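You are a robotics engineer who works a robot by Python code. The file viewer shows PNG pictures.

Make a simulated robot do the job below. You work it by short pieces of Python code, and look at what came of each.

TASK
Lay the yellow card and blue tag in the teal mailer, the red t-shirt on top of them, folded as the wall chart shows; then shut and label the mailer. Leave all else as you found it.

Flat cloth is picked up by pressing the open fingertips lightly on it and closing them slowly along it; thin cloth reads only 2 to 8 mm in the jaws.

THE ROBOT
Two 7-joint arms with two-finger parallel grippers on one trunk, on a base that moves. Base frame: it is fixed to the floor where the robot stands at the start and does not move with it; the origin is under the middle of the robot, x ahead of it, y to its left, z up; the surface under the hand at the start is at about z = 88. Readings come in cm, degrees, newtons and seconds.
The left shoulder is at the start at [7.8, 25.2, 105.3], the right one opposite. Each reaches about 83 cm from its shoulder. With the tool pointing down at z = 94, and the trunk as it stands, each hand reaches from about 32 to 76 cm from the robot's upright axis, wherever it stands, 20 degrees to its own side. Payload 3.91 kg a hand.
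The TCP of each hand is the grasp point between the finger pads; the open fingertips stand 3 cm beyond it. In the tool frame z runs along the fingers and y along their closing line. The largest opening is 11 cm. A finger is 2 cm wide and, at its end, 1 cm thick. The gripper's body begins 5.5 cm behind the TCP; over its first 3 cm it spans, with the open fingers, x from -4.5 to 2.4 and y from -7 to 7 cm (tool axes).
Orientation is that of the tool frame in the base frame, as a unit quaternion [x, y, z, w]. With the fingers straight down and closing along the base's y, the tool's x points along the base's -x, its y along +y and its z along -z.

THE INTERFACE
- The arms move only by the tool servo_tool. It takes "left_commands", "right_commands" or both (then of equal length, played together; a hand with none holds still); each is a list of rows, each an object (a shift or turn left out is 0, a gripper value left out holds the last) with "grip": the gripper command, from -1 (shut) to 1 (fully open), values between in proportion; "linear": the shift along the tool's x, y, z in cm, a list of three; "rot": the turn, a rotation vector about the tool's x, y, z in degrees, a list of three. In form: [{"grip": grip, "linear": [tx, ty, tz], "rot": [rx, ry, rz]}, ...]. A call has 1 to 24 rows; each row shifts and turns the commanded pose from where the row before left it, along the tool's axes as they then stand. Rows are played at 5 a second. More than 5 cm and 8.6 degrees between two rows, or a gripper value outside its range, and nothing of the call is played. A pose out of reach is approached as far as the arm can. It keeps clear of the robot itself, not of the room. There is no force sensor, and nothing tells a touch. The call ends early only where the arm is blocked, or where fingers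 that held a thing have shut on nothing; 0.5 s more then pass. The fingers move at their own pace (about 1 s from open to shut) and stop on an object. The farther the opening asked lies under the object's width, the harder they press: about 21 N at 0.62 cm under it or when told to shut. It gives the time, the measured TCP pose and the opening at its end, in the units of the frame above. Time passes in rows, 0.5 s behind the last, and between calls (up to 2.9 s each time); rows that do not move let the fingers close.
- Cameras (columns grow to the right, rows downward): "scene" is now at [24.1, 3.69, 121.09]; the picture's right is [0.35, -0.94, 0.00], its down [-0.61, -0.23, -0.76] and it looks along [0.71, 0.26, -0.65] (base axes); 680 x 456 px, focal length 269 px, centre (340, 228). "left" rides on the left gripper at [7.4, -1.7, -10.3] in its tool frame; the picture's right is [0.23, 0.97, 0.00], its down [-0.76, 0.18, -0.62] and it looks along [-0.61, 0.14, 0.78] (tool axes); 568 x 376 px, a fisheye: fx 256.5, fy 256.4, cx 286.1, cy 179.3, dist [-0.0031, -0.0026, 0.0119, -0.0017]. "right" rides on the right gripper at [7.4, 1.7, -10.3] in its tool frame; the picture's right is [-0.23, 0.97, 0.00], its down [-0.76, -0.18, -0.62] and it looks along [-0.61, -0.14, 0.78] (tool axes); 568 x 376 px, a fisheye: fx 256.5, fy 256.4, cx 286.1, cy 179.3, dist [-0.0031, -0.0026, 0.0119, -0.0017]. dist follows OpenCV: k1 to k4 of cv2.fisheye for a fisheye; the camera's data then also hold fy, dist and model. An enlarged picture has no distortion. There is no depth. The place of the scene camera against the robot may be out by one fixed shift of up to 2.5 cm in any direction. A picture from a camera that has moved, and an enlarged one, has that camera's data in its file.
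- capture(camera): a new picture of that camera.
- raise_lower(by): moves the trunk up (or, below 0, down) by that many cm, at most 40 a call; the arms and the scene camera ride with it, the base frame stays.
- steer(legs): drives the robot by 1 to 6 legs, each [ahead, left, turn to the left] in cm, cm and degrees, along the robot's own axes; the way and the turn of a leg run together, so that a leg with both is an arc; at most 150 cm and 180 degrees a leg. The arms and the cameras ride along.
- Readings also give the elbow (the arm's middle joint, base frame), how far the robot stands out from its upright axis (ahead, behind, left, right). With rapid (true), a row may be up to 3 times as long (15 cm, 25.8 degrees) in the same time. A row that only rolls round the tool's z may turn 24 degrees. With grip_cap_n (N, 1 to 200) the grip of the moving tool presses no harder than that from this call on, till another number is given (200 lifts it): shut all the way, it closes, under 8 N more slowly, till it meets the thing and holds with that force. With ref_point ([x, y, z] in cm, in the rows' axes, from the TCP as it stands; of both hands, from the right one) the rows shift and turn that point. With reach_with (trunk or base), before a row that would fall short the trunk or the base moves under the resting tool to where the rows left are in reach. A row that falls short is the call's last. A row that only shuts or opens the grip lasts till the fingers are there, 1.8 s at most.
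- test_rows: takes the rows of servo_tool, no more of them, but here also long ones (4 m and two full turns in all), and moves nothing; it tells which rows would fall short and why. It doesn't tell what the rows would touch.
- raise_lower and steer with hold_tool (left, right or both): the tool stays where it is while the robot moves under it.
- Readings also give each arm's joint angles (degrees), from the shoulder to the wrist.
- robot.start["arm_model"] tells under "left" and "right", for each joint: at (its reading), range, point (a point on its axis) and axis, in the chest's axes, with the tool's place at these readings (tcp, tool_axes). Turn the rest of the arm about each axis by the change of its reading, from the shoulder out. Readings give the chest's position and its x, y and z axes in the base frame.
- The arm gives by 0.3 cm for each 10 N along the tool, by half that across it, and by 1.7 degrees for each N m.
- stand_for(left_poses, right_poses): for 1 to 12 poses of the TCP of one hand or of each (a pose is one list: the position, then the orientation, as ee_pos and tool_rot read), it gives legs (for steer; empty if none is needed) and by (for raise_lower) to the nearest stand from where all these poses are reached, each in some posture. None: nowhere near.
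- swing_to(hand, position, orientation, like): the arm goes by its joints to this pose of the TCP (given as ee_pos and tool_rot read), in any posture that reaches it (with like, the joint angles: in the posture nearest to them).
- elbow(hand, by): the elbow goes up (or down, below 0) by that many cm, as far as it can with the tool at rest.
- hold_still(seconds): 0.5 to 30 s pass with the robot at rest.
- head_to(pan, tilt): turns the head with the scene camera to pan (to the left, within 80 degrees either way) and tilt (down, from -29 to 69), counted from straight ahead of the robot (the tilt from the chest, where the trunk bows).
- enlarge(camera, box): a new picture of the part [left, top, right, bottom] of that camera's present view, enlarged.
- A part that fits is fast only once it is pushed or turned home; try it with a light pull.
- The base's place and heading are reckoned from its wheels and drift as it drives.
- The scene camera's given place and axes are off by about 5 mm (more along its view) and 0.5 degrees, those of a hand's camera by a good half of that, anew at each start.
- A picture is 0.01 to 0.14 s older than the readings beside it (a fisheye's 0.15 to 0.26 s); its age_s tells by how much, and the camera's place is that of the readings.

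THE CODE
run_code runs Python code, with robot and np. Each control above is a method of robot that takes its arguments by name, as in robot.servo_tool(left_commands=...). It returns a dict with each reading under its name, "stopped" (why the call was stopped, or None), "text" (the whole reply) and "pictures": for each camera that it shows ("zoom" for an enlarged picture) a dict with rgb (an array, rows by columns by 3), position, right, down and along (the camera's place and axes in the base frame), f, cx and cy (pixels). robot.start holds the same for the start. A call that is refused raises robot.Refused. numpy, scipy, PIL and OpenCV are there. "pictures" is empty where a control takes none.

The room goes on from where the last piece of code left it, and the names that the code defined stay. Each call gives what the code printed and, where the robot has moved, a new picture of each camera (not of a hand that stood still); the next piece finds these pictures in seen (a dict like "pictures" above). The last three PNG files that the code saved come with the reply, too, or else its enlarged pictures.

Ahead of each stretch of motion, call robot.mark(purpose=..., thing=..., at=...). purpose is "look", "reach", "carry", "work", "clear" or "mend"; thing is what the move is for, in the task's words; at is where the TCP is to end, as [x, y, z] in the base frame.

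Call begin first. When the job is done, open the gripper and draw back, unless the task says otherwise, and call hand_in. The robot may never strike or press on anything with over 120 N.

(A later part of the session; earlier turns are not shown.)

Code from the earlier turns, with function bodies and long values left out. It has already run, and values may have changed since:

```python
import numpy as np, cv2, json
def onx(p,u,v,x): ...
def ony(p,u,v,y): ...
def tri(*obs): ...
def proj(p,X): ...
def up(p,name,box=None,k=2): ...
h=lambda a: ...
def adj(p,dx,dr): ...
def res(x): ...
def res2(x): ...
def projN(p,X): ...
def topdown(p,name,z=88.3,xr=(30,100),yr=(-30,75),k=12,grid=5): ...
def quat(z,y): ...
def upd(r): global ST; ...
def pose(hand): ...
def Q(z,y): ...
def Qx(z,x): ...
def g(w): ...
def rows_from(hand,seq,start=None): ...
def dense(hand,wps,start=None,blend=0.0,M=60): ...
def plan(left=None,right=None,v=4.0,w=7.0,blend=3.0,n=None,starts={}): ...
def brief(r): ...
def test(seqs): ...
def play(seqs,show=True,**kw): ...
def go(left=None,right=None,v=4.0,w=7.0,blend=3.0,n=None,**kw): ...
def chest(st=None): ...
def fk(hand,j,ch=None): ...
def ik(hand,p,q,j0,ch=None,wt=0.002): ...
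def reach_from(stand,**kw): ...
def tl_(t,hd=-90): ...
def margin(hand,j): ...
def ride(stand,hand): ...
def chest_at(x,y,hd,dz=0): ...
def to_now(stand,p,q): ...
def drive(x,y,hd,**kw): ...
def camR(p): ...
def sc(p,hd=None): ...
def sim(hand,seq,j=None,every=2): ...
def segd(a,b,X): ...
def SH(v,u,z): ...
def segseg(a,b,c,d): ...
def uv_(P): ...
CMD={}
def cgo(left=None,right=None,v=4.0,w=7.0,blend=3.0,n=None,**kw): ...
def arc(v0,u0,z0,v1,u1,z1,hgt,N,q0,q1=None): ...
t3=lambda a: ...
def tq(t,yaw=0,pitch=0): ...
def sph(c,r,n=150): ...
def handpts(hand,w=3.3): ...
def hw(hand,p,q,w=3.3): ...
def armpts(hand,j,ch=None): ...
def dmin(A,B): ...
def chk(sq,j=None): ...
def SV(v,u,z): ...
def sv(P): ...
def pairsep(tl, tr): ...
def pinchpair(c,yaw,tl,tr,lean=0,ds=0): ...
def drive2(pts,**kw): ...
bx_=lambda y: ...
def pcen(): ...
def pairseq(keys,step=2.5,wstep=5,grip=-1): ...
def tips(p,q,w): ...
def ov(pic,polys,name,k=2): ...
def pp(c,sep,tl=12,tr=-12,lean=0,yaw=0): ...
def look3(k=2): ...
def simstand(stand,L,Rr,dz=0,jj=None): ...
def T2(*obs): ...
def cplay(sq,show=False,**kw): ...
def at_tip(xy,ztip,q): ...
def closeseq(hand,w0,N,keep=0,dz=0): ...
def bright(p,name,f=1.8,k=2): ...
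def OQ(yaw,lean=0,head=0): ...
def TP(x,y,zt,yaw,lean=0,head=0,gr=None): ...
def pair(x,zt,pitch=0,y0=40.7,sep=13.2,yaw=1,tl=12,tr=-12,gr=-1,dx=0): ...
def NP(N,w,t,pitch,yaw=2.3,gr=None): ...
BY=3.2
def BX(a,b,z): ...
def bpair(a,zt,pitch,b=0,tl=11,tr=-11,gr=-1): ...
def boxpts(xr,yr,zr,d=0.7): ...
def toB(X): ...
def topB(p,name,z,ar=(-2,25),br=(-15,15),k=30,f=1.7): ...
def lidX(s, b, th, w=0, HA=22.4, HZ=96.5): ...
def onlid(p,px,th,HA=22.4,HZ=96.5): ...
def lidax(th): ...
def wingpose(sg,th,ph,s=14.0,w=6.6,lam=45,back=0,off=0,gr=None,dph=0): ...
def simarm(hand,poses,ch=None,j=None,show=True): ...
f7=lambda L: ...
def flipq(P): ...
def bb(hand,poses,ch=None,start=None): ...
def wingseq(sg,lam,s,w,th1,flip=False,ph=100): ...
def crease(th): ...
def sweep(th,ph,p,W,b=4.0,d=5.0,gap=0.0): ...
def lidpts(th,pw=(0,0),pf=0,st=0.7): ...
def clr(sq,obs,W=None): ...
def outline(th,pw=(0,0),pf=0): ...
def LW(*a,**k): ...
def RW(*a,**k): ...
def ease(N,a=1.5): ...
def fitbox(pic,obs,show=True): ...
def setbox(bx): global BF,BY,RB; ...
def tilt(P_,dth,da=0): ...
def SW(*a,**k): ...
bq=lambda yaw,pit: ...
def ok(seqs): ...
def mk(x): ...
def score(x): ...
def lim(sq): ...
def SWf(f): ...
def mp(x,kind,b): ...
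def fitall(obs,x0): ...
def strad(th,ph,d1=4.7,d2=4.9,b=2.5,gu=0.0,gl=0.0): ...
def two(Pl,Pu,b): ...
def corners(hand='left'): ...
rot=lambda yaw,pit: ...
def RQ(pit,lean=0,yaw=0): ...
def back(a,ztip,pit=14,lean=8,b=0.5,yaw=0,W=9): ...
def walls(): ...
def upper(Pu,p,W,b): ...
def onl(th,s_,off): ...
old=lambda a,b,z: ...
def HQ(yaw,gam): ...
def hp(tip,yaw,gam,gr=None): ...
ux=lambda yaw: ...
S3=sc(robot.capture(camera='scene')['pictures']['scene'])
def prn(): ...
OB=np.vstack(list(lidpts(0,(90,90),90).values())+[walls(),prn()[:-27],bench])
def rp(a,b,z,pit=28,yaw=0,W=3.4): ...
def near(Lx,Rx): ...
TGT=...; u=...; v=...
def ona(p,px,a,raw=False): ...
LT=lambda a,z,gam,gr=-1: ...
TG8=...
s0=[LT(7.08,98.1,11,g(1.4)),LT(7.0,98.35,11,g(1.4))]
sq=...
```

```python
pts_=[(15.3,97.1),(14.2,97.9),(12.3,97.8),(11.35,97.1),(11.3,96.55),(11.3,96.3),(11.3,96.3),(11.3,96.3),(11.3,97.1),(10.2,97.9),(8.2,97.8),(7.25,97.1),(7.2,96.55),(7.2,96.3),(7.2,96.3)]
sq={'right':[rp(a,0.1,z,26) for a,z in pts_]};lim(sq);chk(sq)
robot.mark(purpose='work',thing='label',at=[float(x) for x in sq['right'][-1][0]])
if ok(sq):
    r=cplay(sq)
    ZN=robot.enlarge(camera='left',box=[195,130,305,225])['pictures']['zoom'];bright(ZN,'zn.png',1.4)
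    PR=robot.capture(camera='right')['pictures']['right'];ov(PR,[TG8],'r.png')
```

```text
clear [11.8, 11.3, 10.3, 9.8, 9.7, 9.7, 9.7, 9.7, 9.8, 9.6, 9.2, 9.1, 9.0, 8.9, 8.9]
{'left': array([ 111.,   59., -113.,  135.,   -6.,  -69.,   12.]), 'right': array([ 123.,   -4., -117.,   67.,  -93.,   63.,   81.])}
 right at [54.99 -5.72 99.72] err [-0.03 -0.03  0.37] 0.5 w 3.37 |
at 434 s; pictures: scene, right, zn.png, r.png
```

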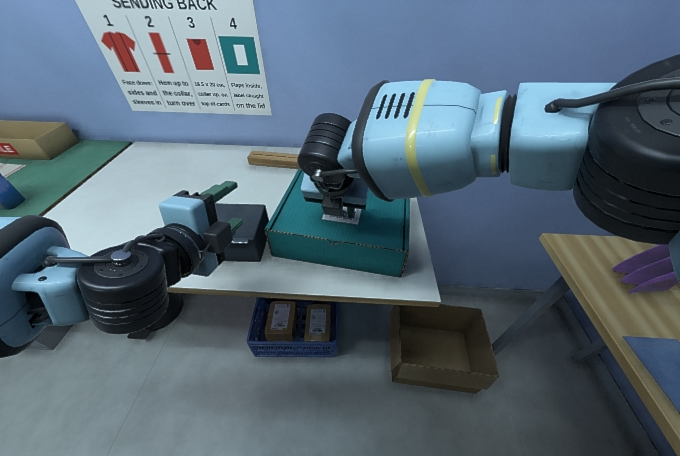

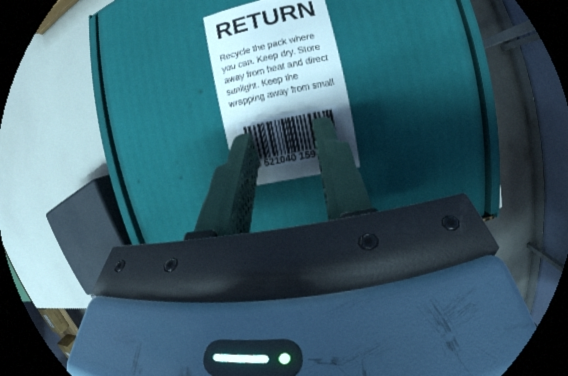

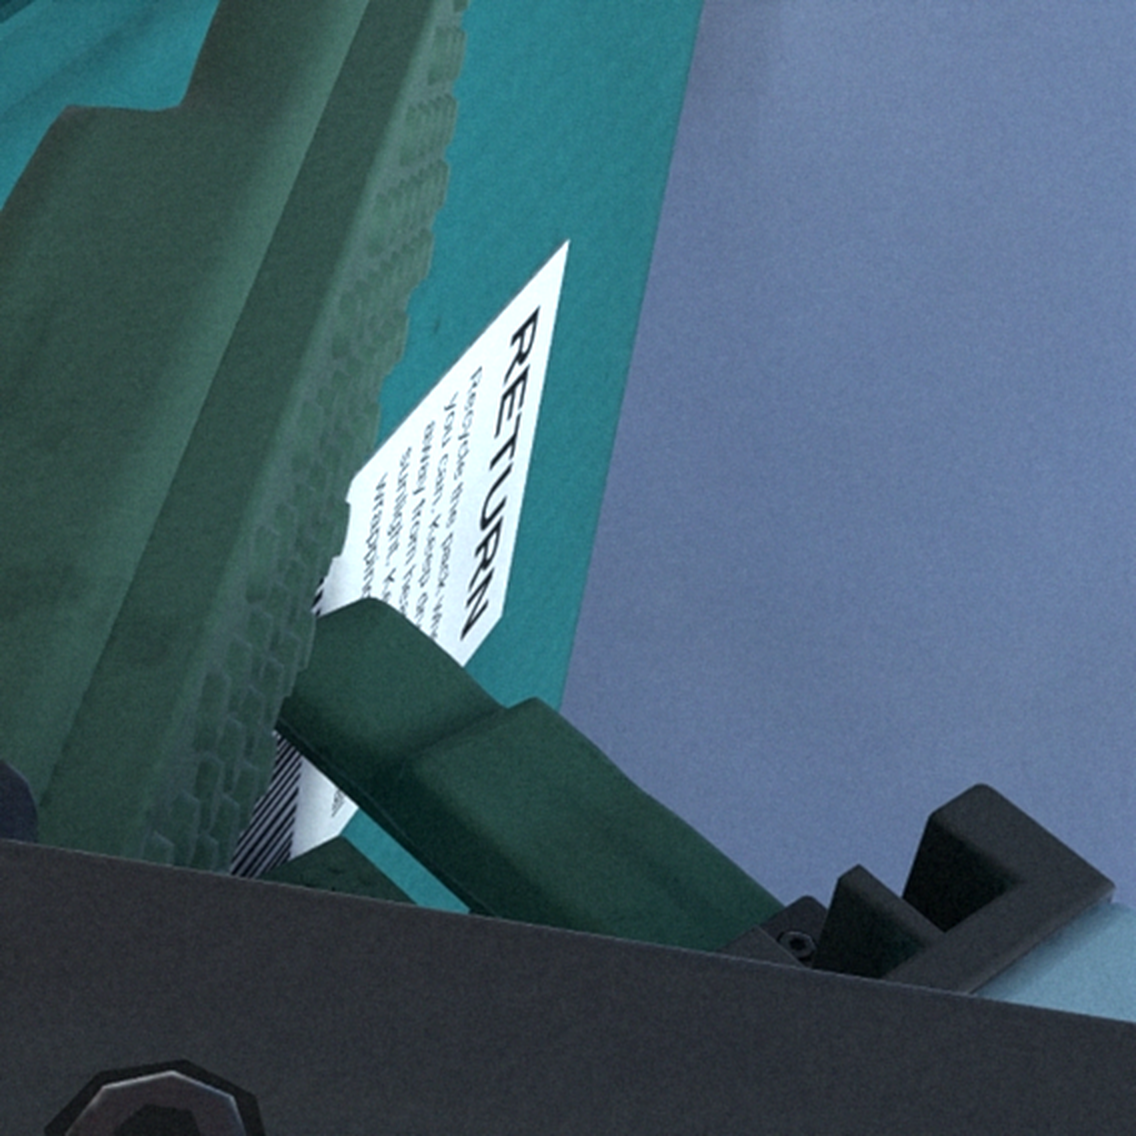

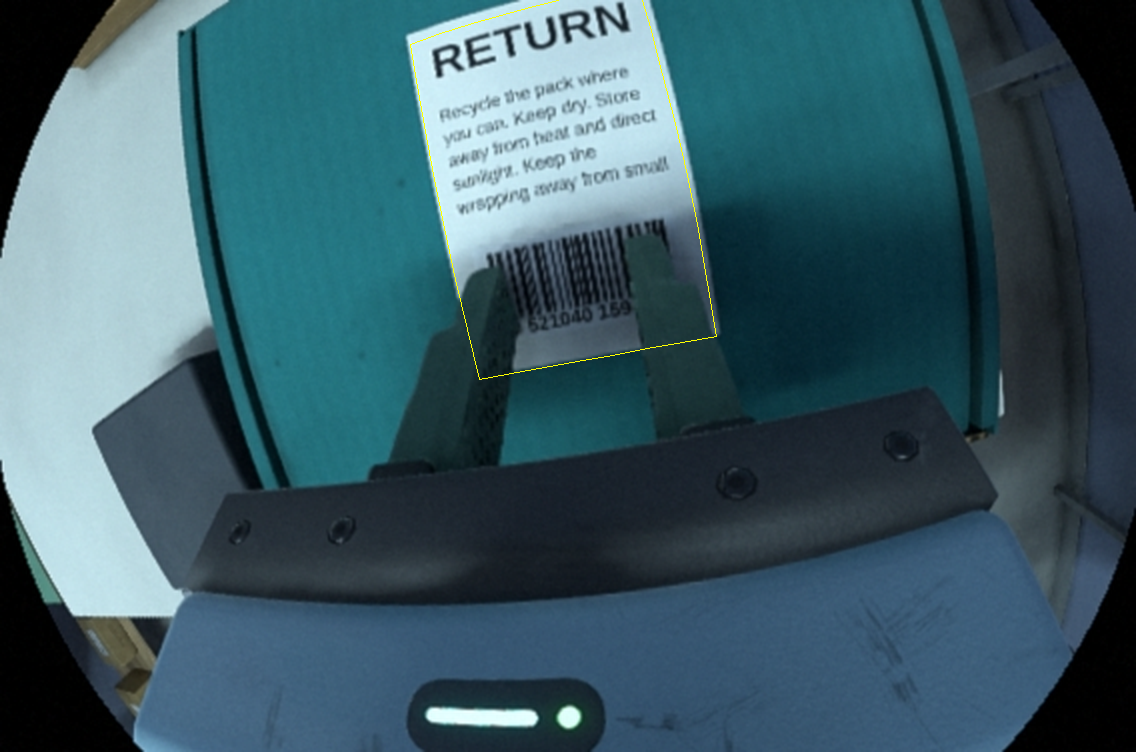

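```python
sq=plan(right=[rp(7.0,0,99,26),rp(0,-9,105,28,0,8)],v=3.2,blend=1.5,starts=dict(CMD));lim(sq)
robot.mark(purpose='clear',thing='label on the teal mailer',at=[float(x) for x in sq['right'][-1][0]])
if ok(sq):
    r=cplay(sq)
    ZO=sc(robot.enlarge(camera='scene',box=[int(u-54),int(v-36),int(u+54),int(v+36)])['pictures']['zoom']);up(ZO,'zo.png')
    ZN=robot.enlarge(camera='left',box=[195,130,305,225])['pictures']['zoom'];bright(ZN,'zn.png',1.2)
    PR=robot.capture(camera='right')['pictures']['right'];uu,vv=proj(PR,BX(8,0,96.6));print(uu,vv)
    bx_=[max(0,int(uu-70)),max(0,int(vv-70)),int(uu+70),int(vv+70)];up(robot.enlarge(camera='right',box=bx_)['pictures']['zoom'],'zr.png')
```

```text
right at [ 46.94 -14.28 107.96] err [-0.08 -0.09 -0.06] 0.3 w 8.04 |
193.1730888951879 86.42142096069632
at 435 s; pictures: scene, right, zo.png, zn.png, zr.png
```

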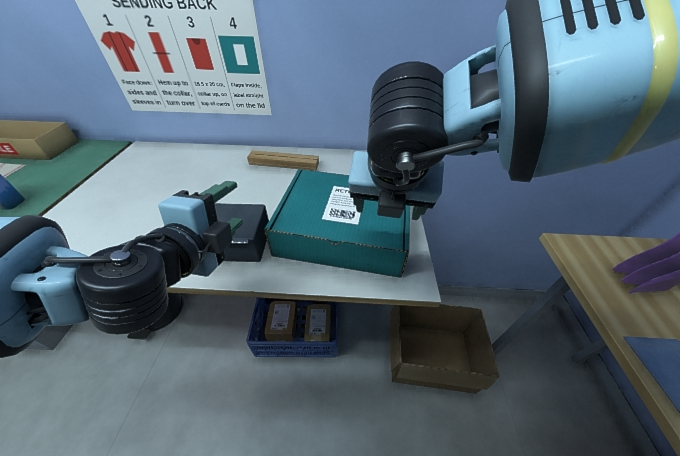

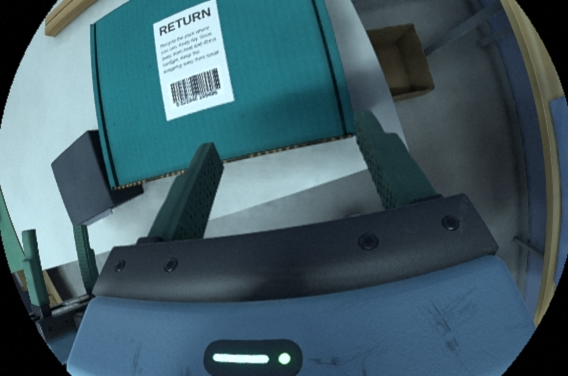

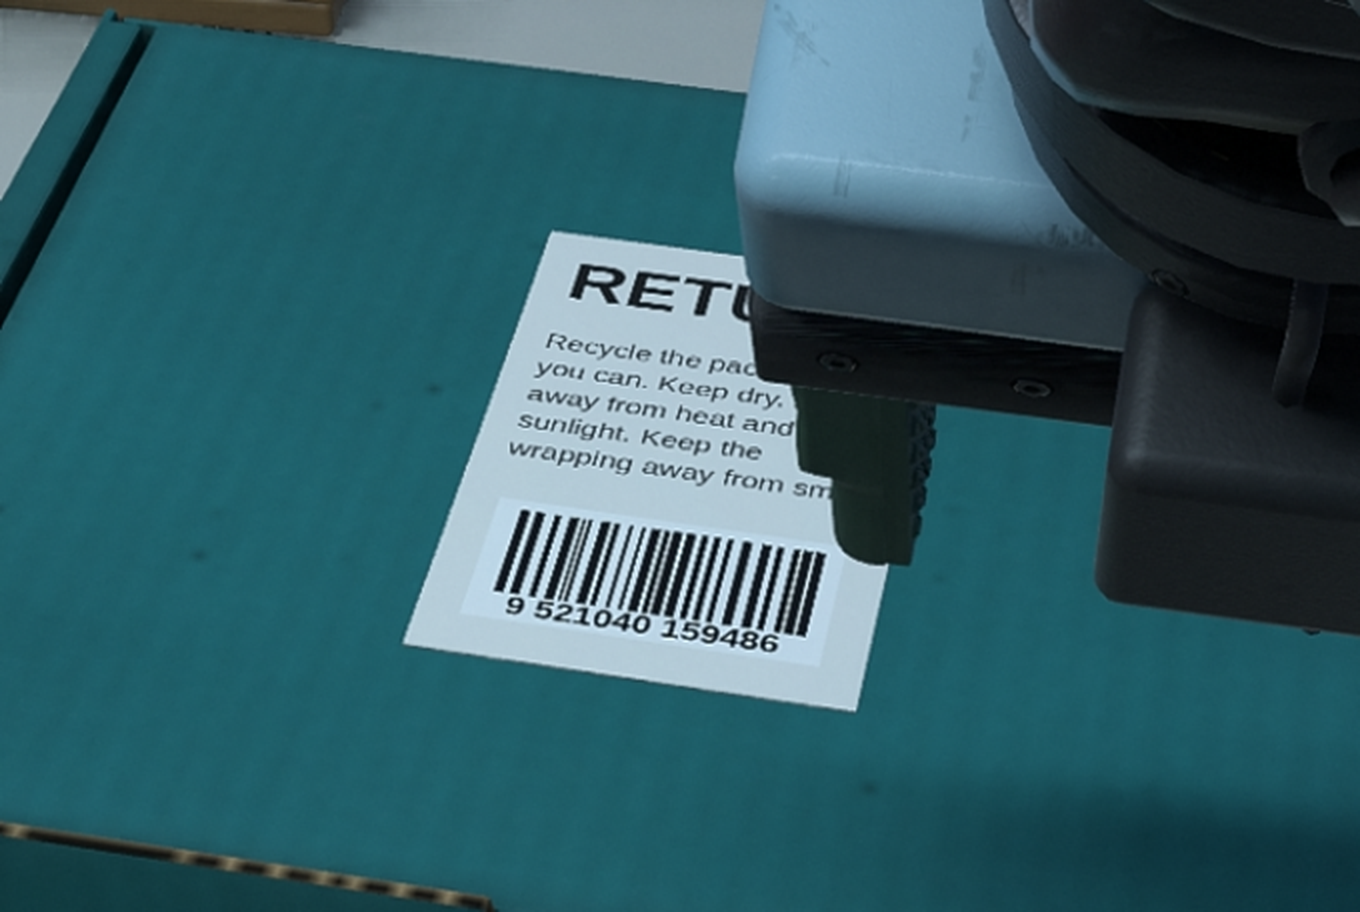

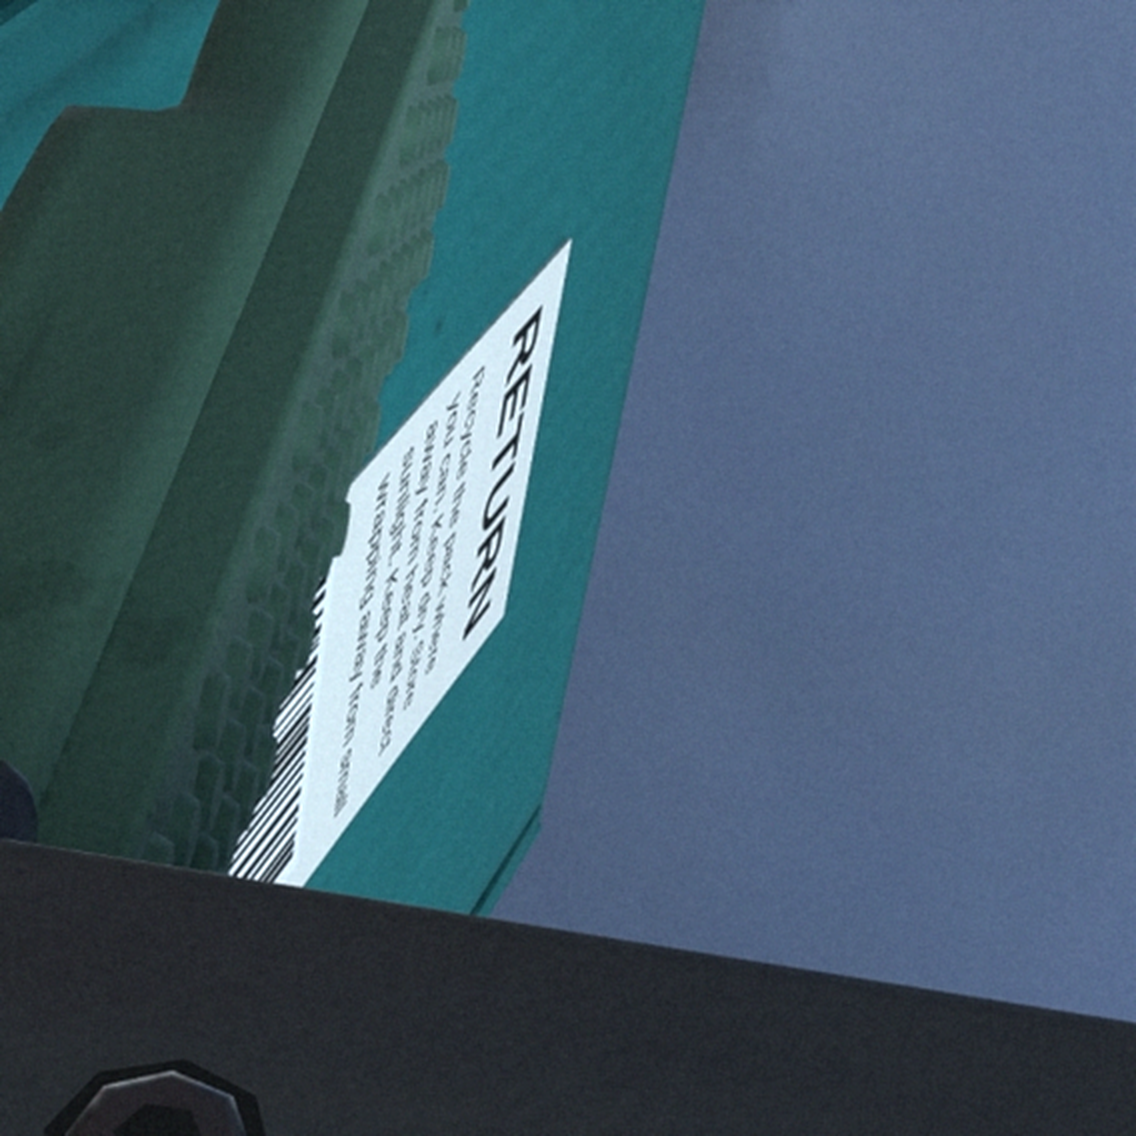

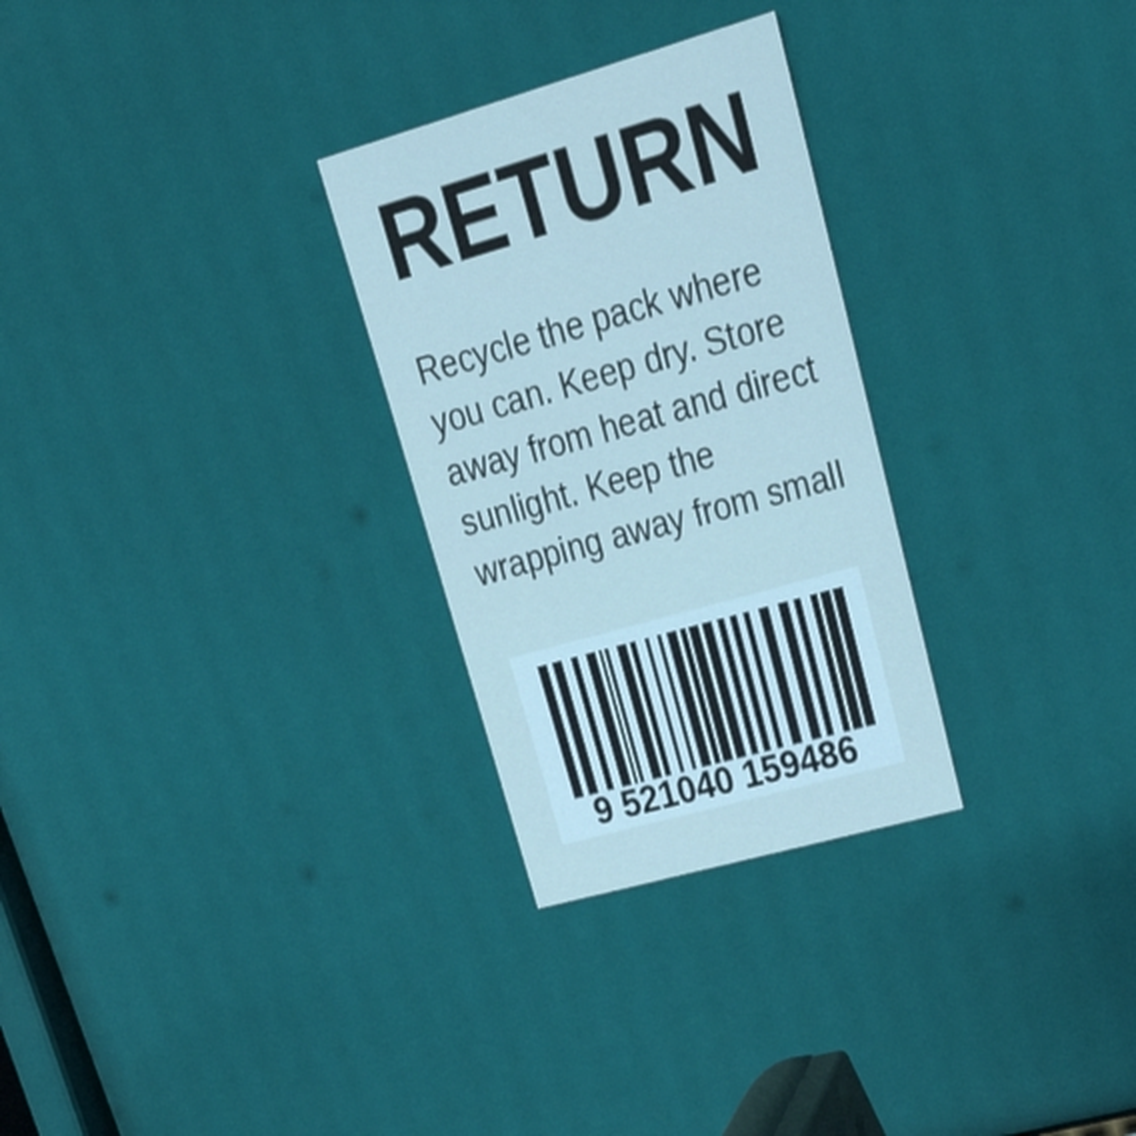

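```python
sq=plan(left=[hp(BX(-3,26,112),BY,25,1.0)],right=[(*rp(-5,-22,112,28,0,8)[:2],1.0)],v=3.5,starts=dict(CMD));lim(sq)
robot.mark(purpose='clear',thing='teal mailer',at=[float(x) for x in sq['right'][-1][0]])
if ok(sq):
    r=cplay(sq,show=True)
    u,v=proj(S3,BX(10,0,95))
    ZJ=sc(robot.enlarge(camera='scene',box=[int(u-105),int(v-70),int(u+105),int(v+70)])['pictures']['zoom']);bright(ZJ,'zj.png',1.4)
    topB(ZJ,'tb.png',96.55,ar=(-2,25),br=(-16,16),f=1.2)
    up(robot.capture(camera='scene')['pictures']['scene'],'s.png')
```

```text
left at [ 44.67  21.15 113.3 ] err [-0.09  0.06  0.03] 0.5 w 11.0 | right at [ 40.92 -26.78 115.08] err [-0.09 -0.02  0.06] 0.3 w 11.0 |
t 436.8 stopped None
  left [44.67, 21.15, 113.3] [0.619, 0.57, 0.365, 0.398] w 11.0 elb [7.1, 45.7, 122.6] j [130.7, 76.7, -109.8, 133.7, 33.2, -52.3, -16.5]
  right [40.92, -26.78, 115.08] [0.969, -0.037, 0.243, 0.008] w 11.0 elb [21.81, -54.8, 137.3] j [151.9, 39.0, -115.0, 122.9, -89.8, 73.5, 87.2]
  base [-5.68, -11.65, 2.0] chest [-2.91, -11.56, 120.49]
at 437 s; pictures: scene, right, left, zj.png, tb.png, s.png
```

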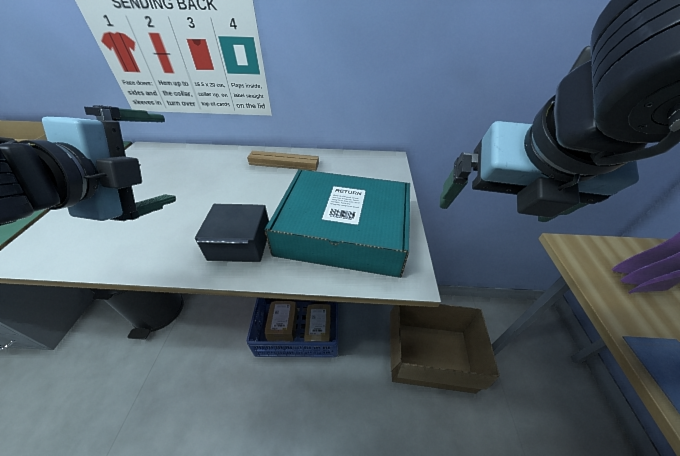

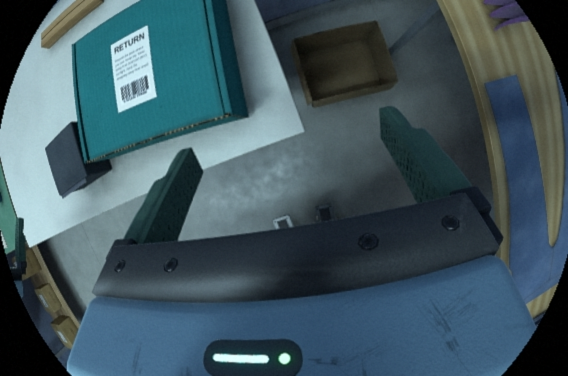

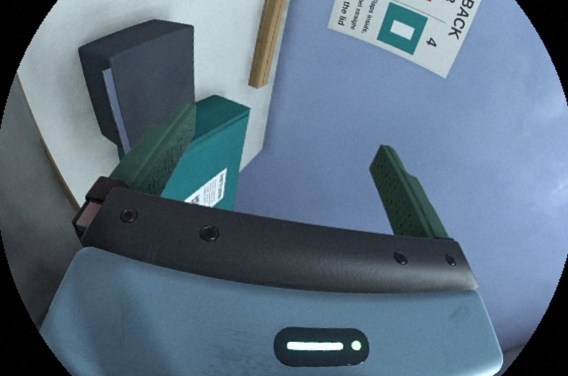

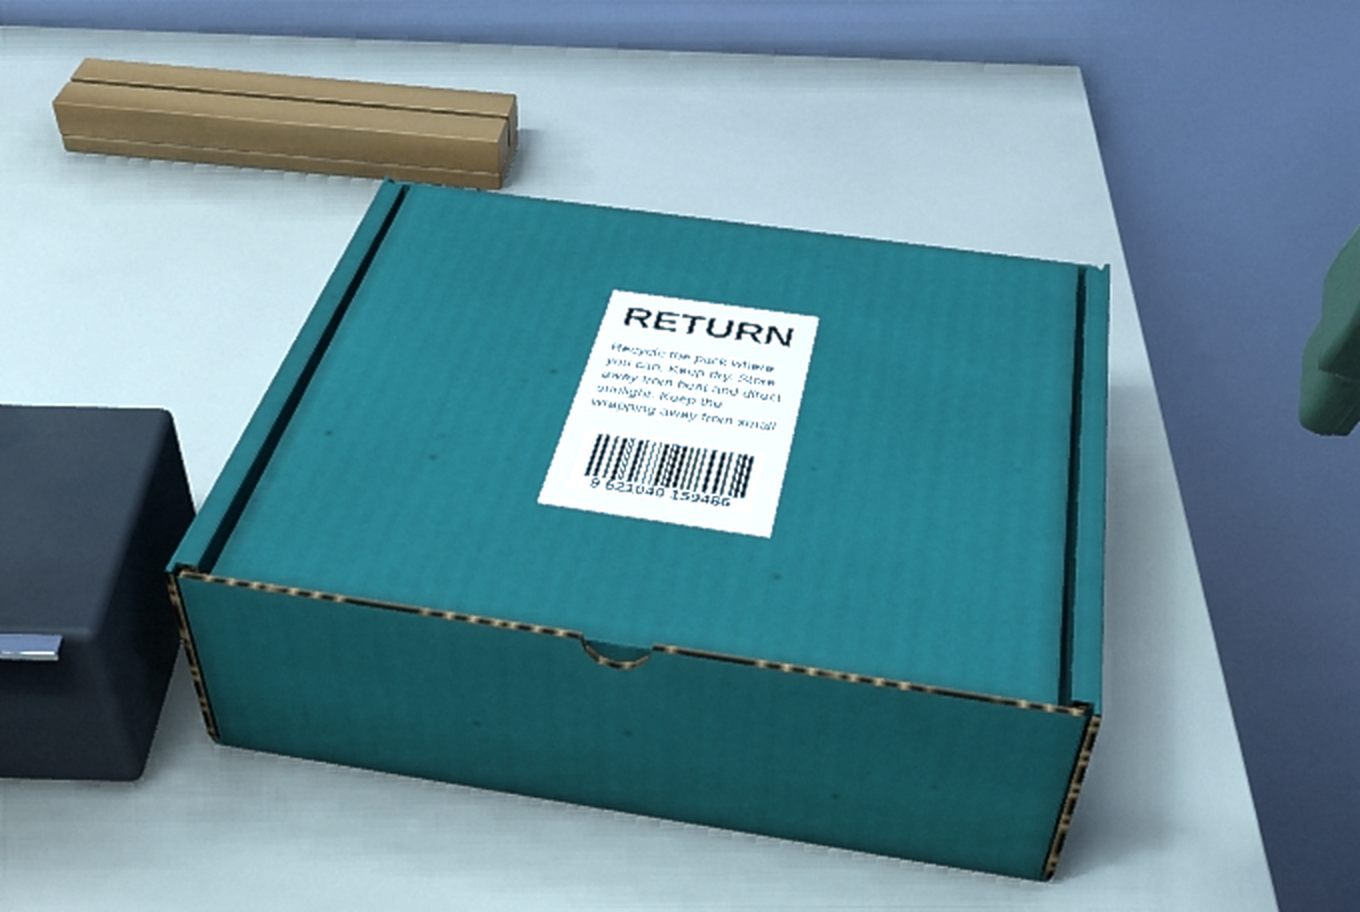

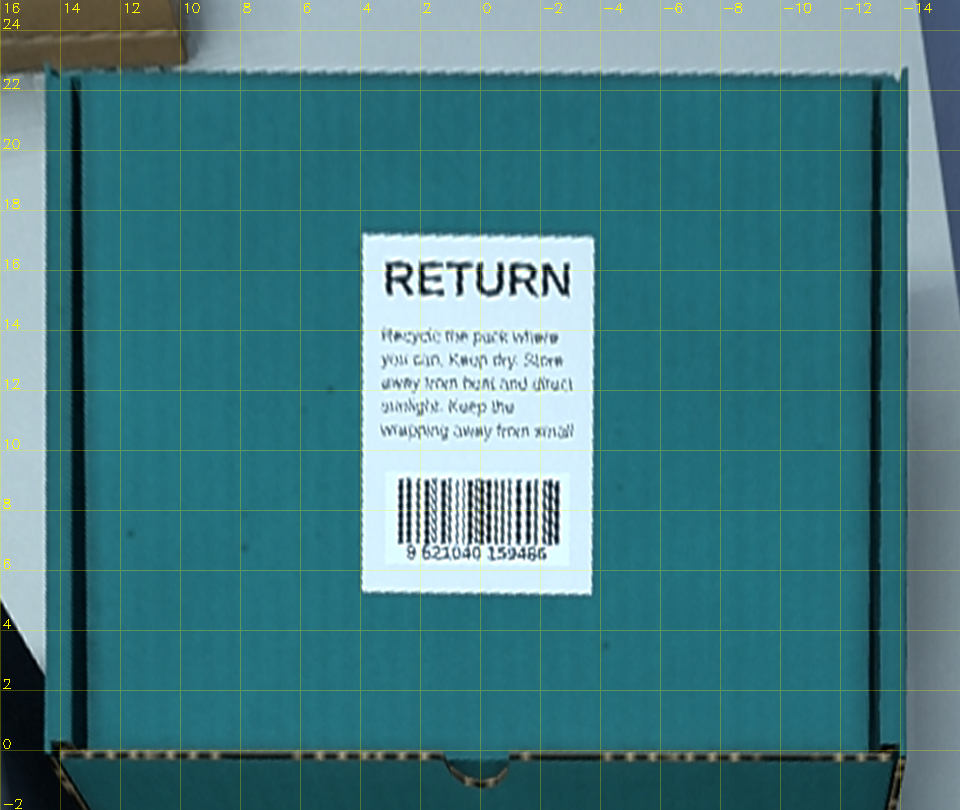

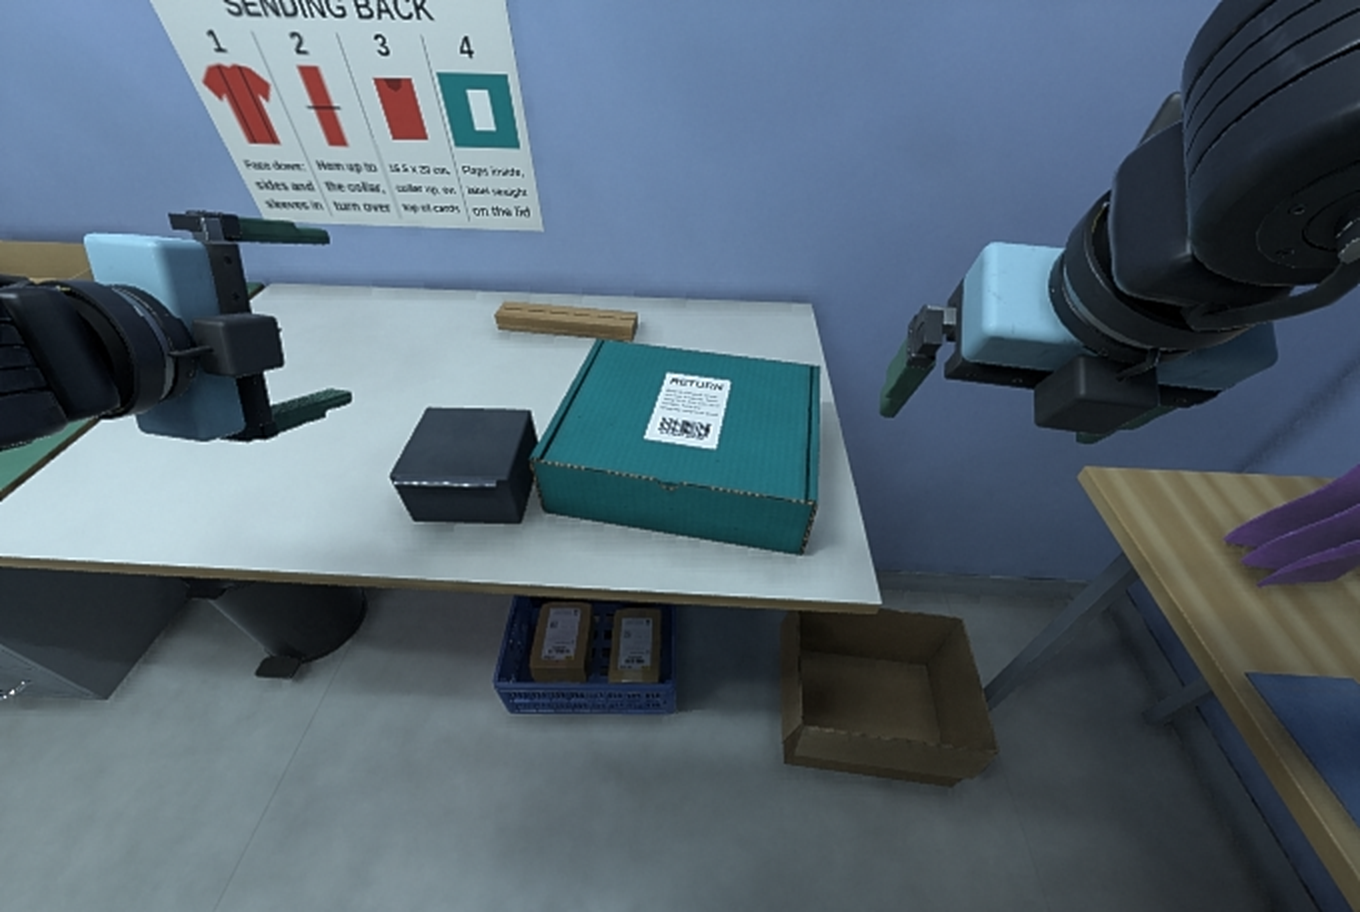

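Request:
hand_in()

```text
Handed in.
```

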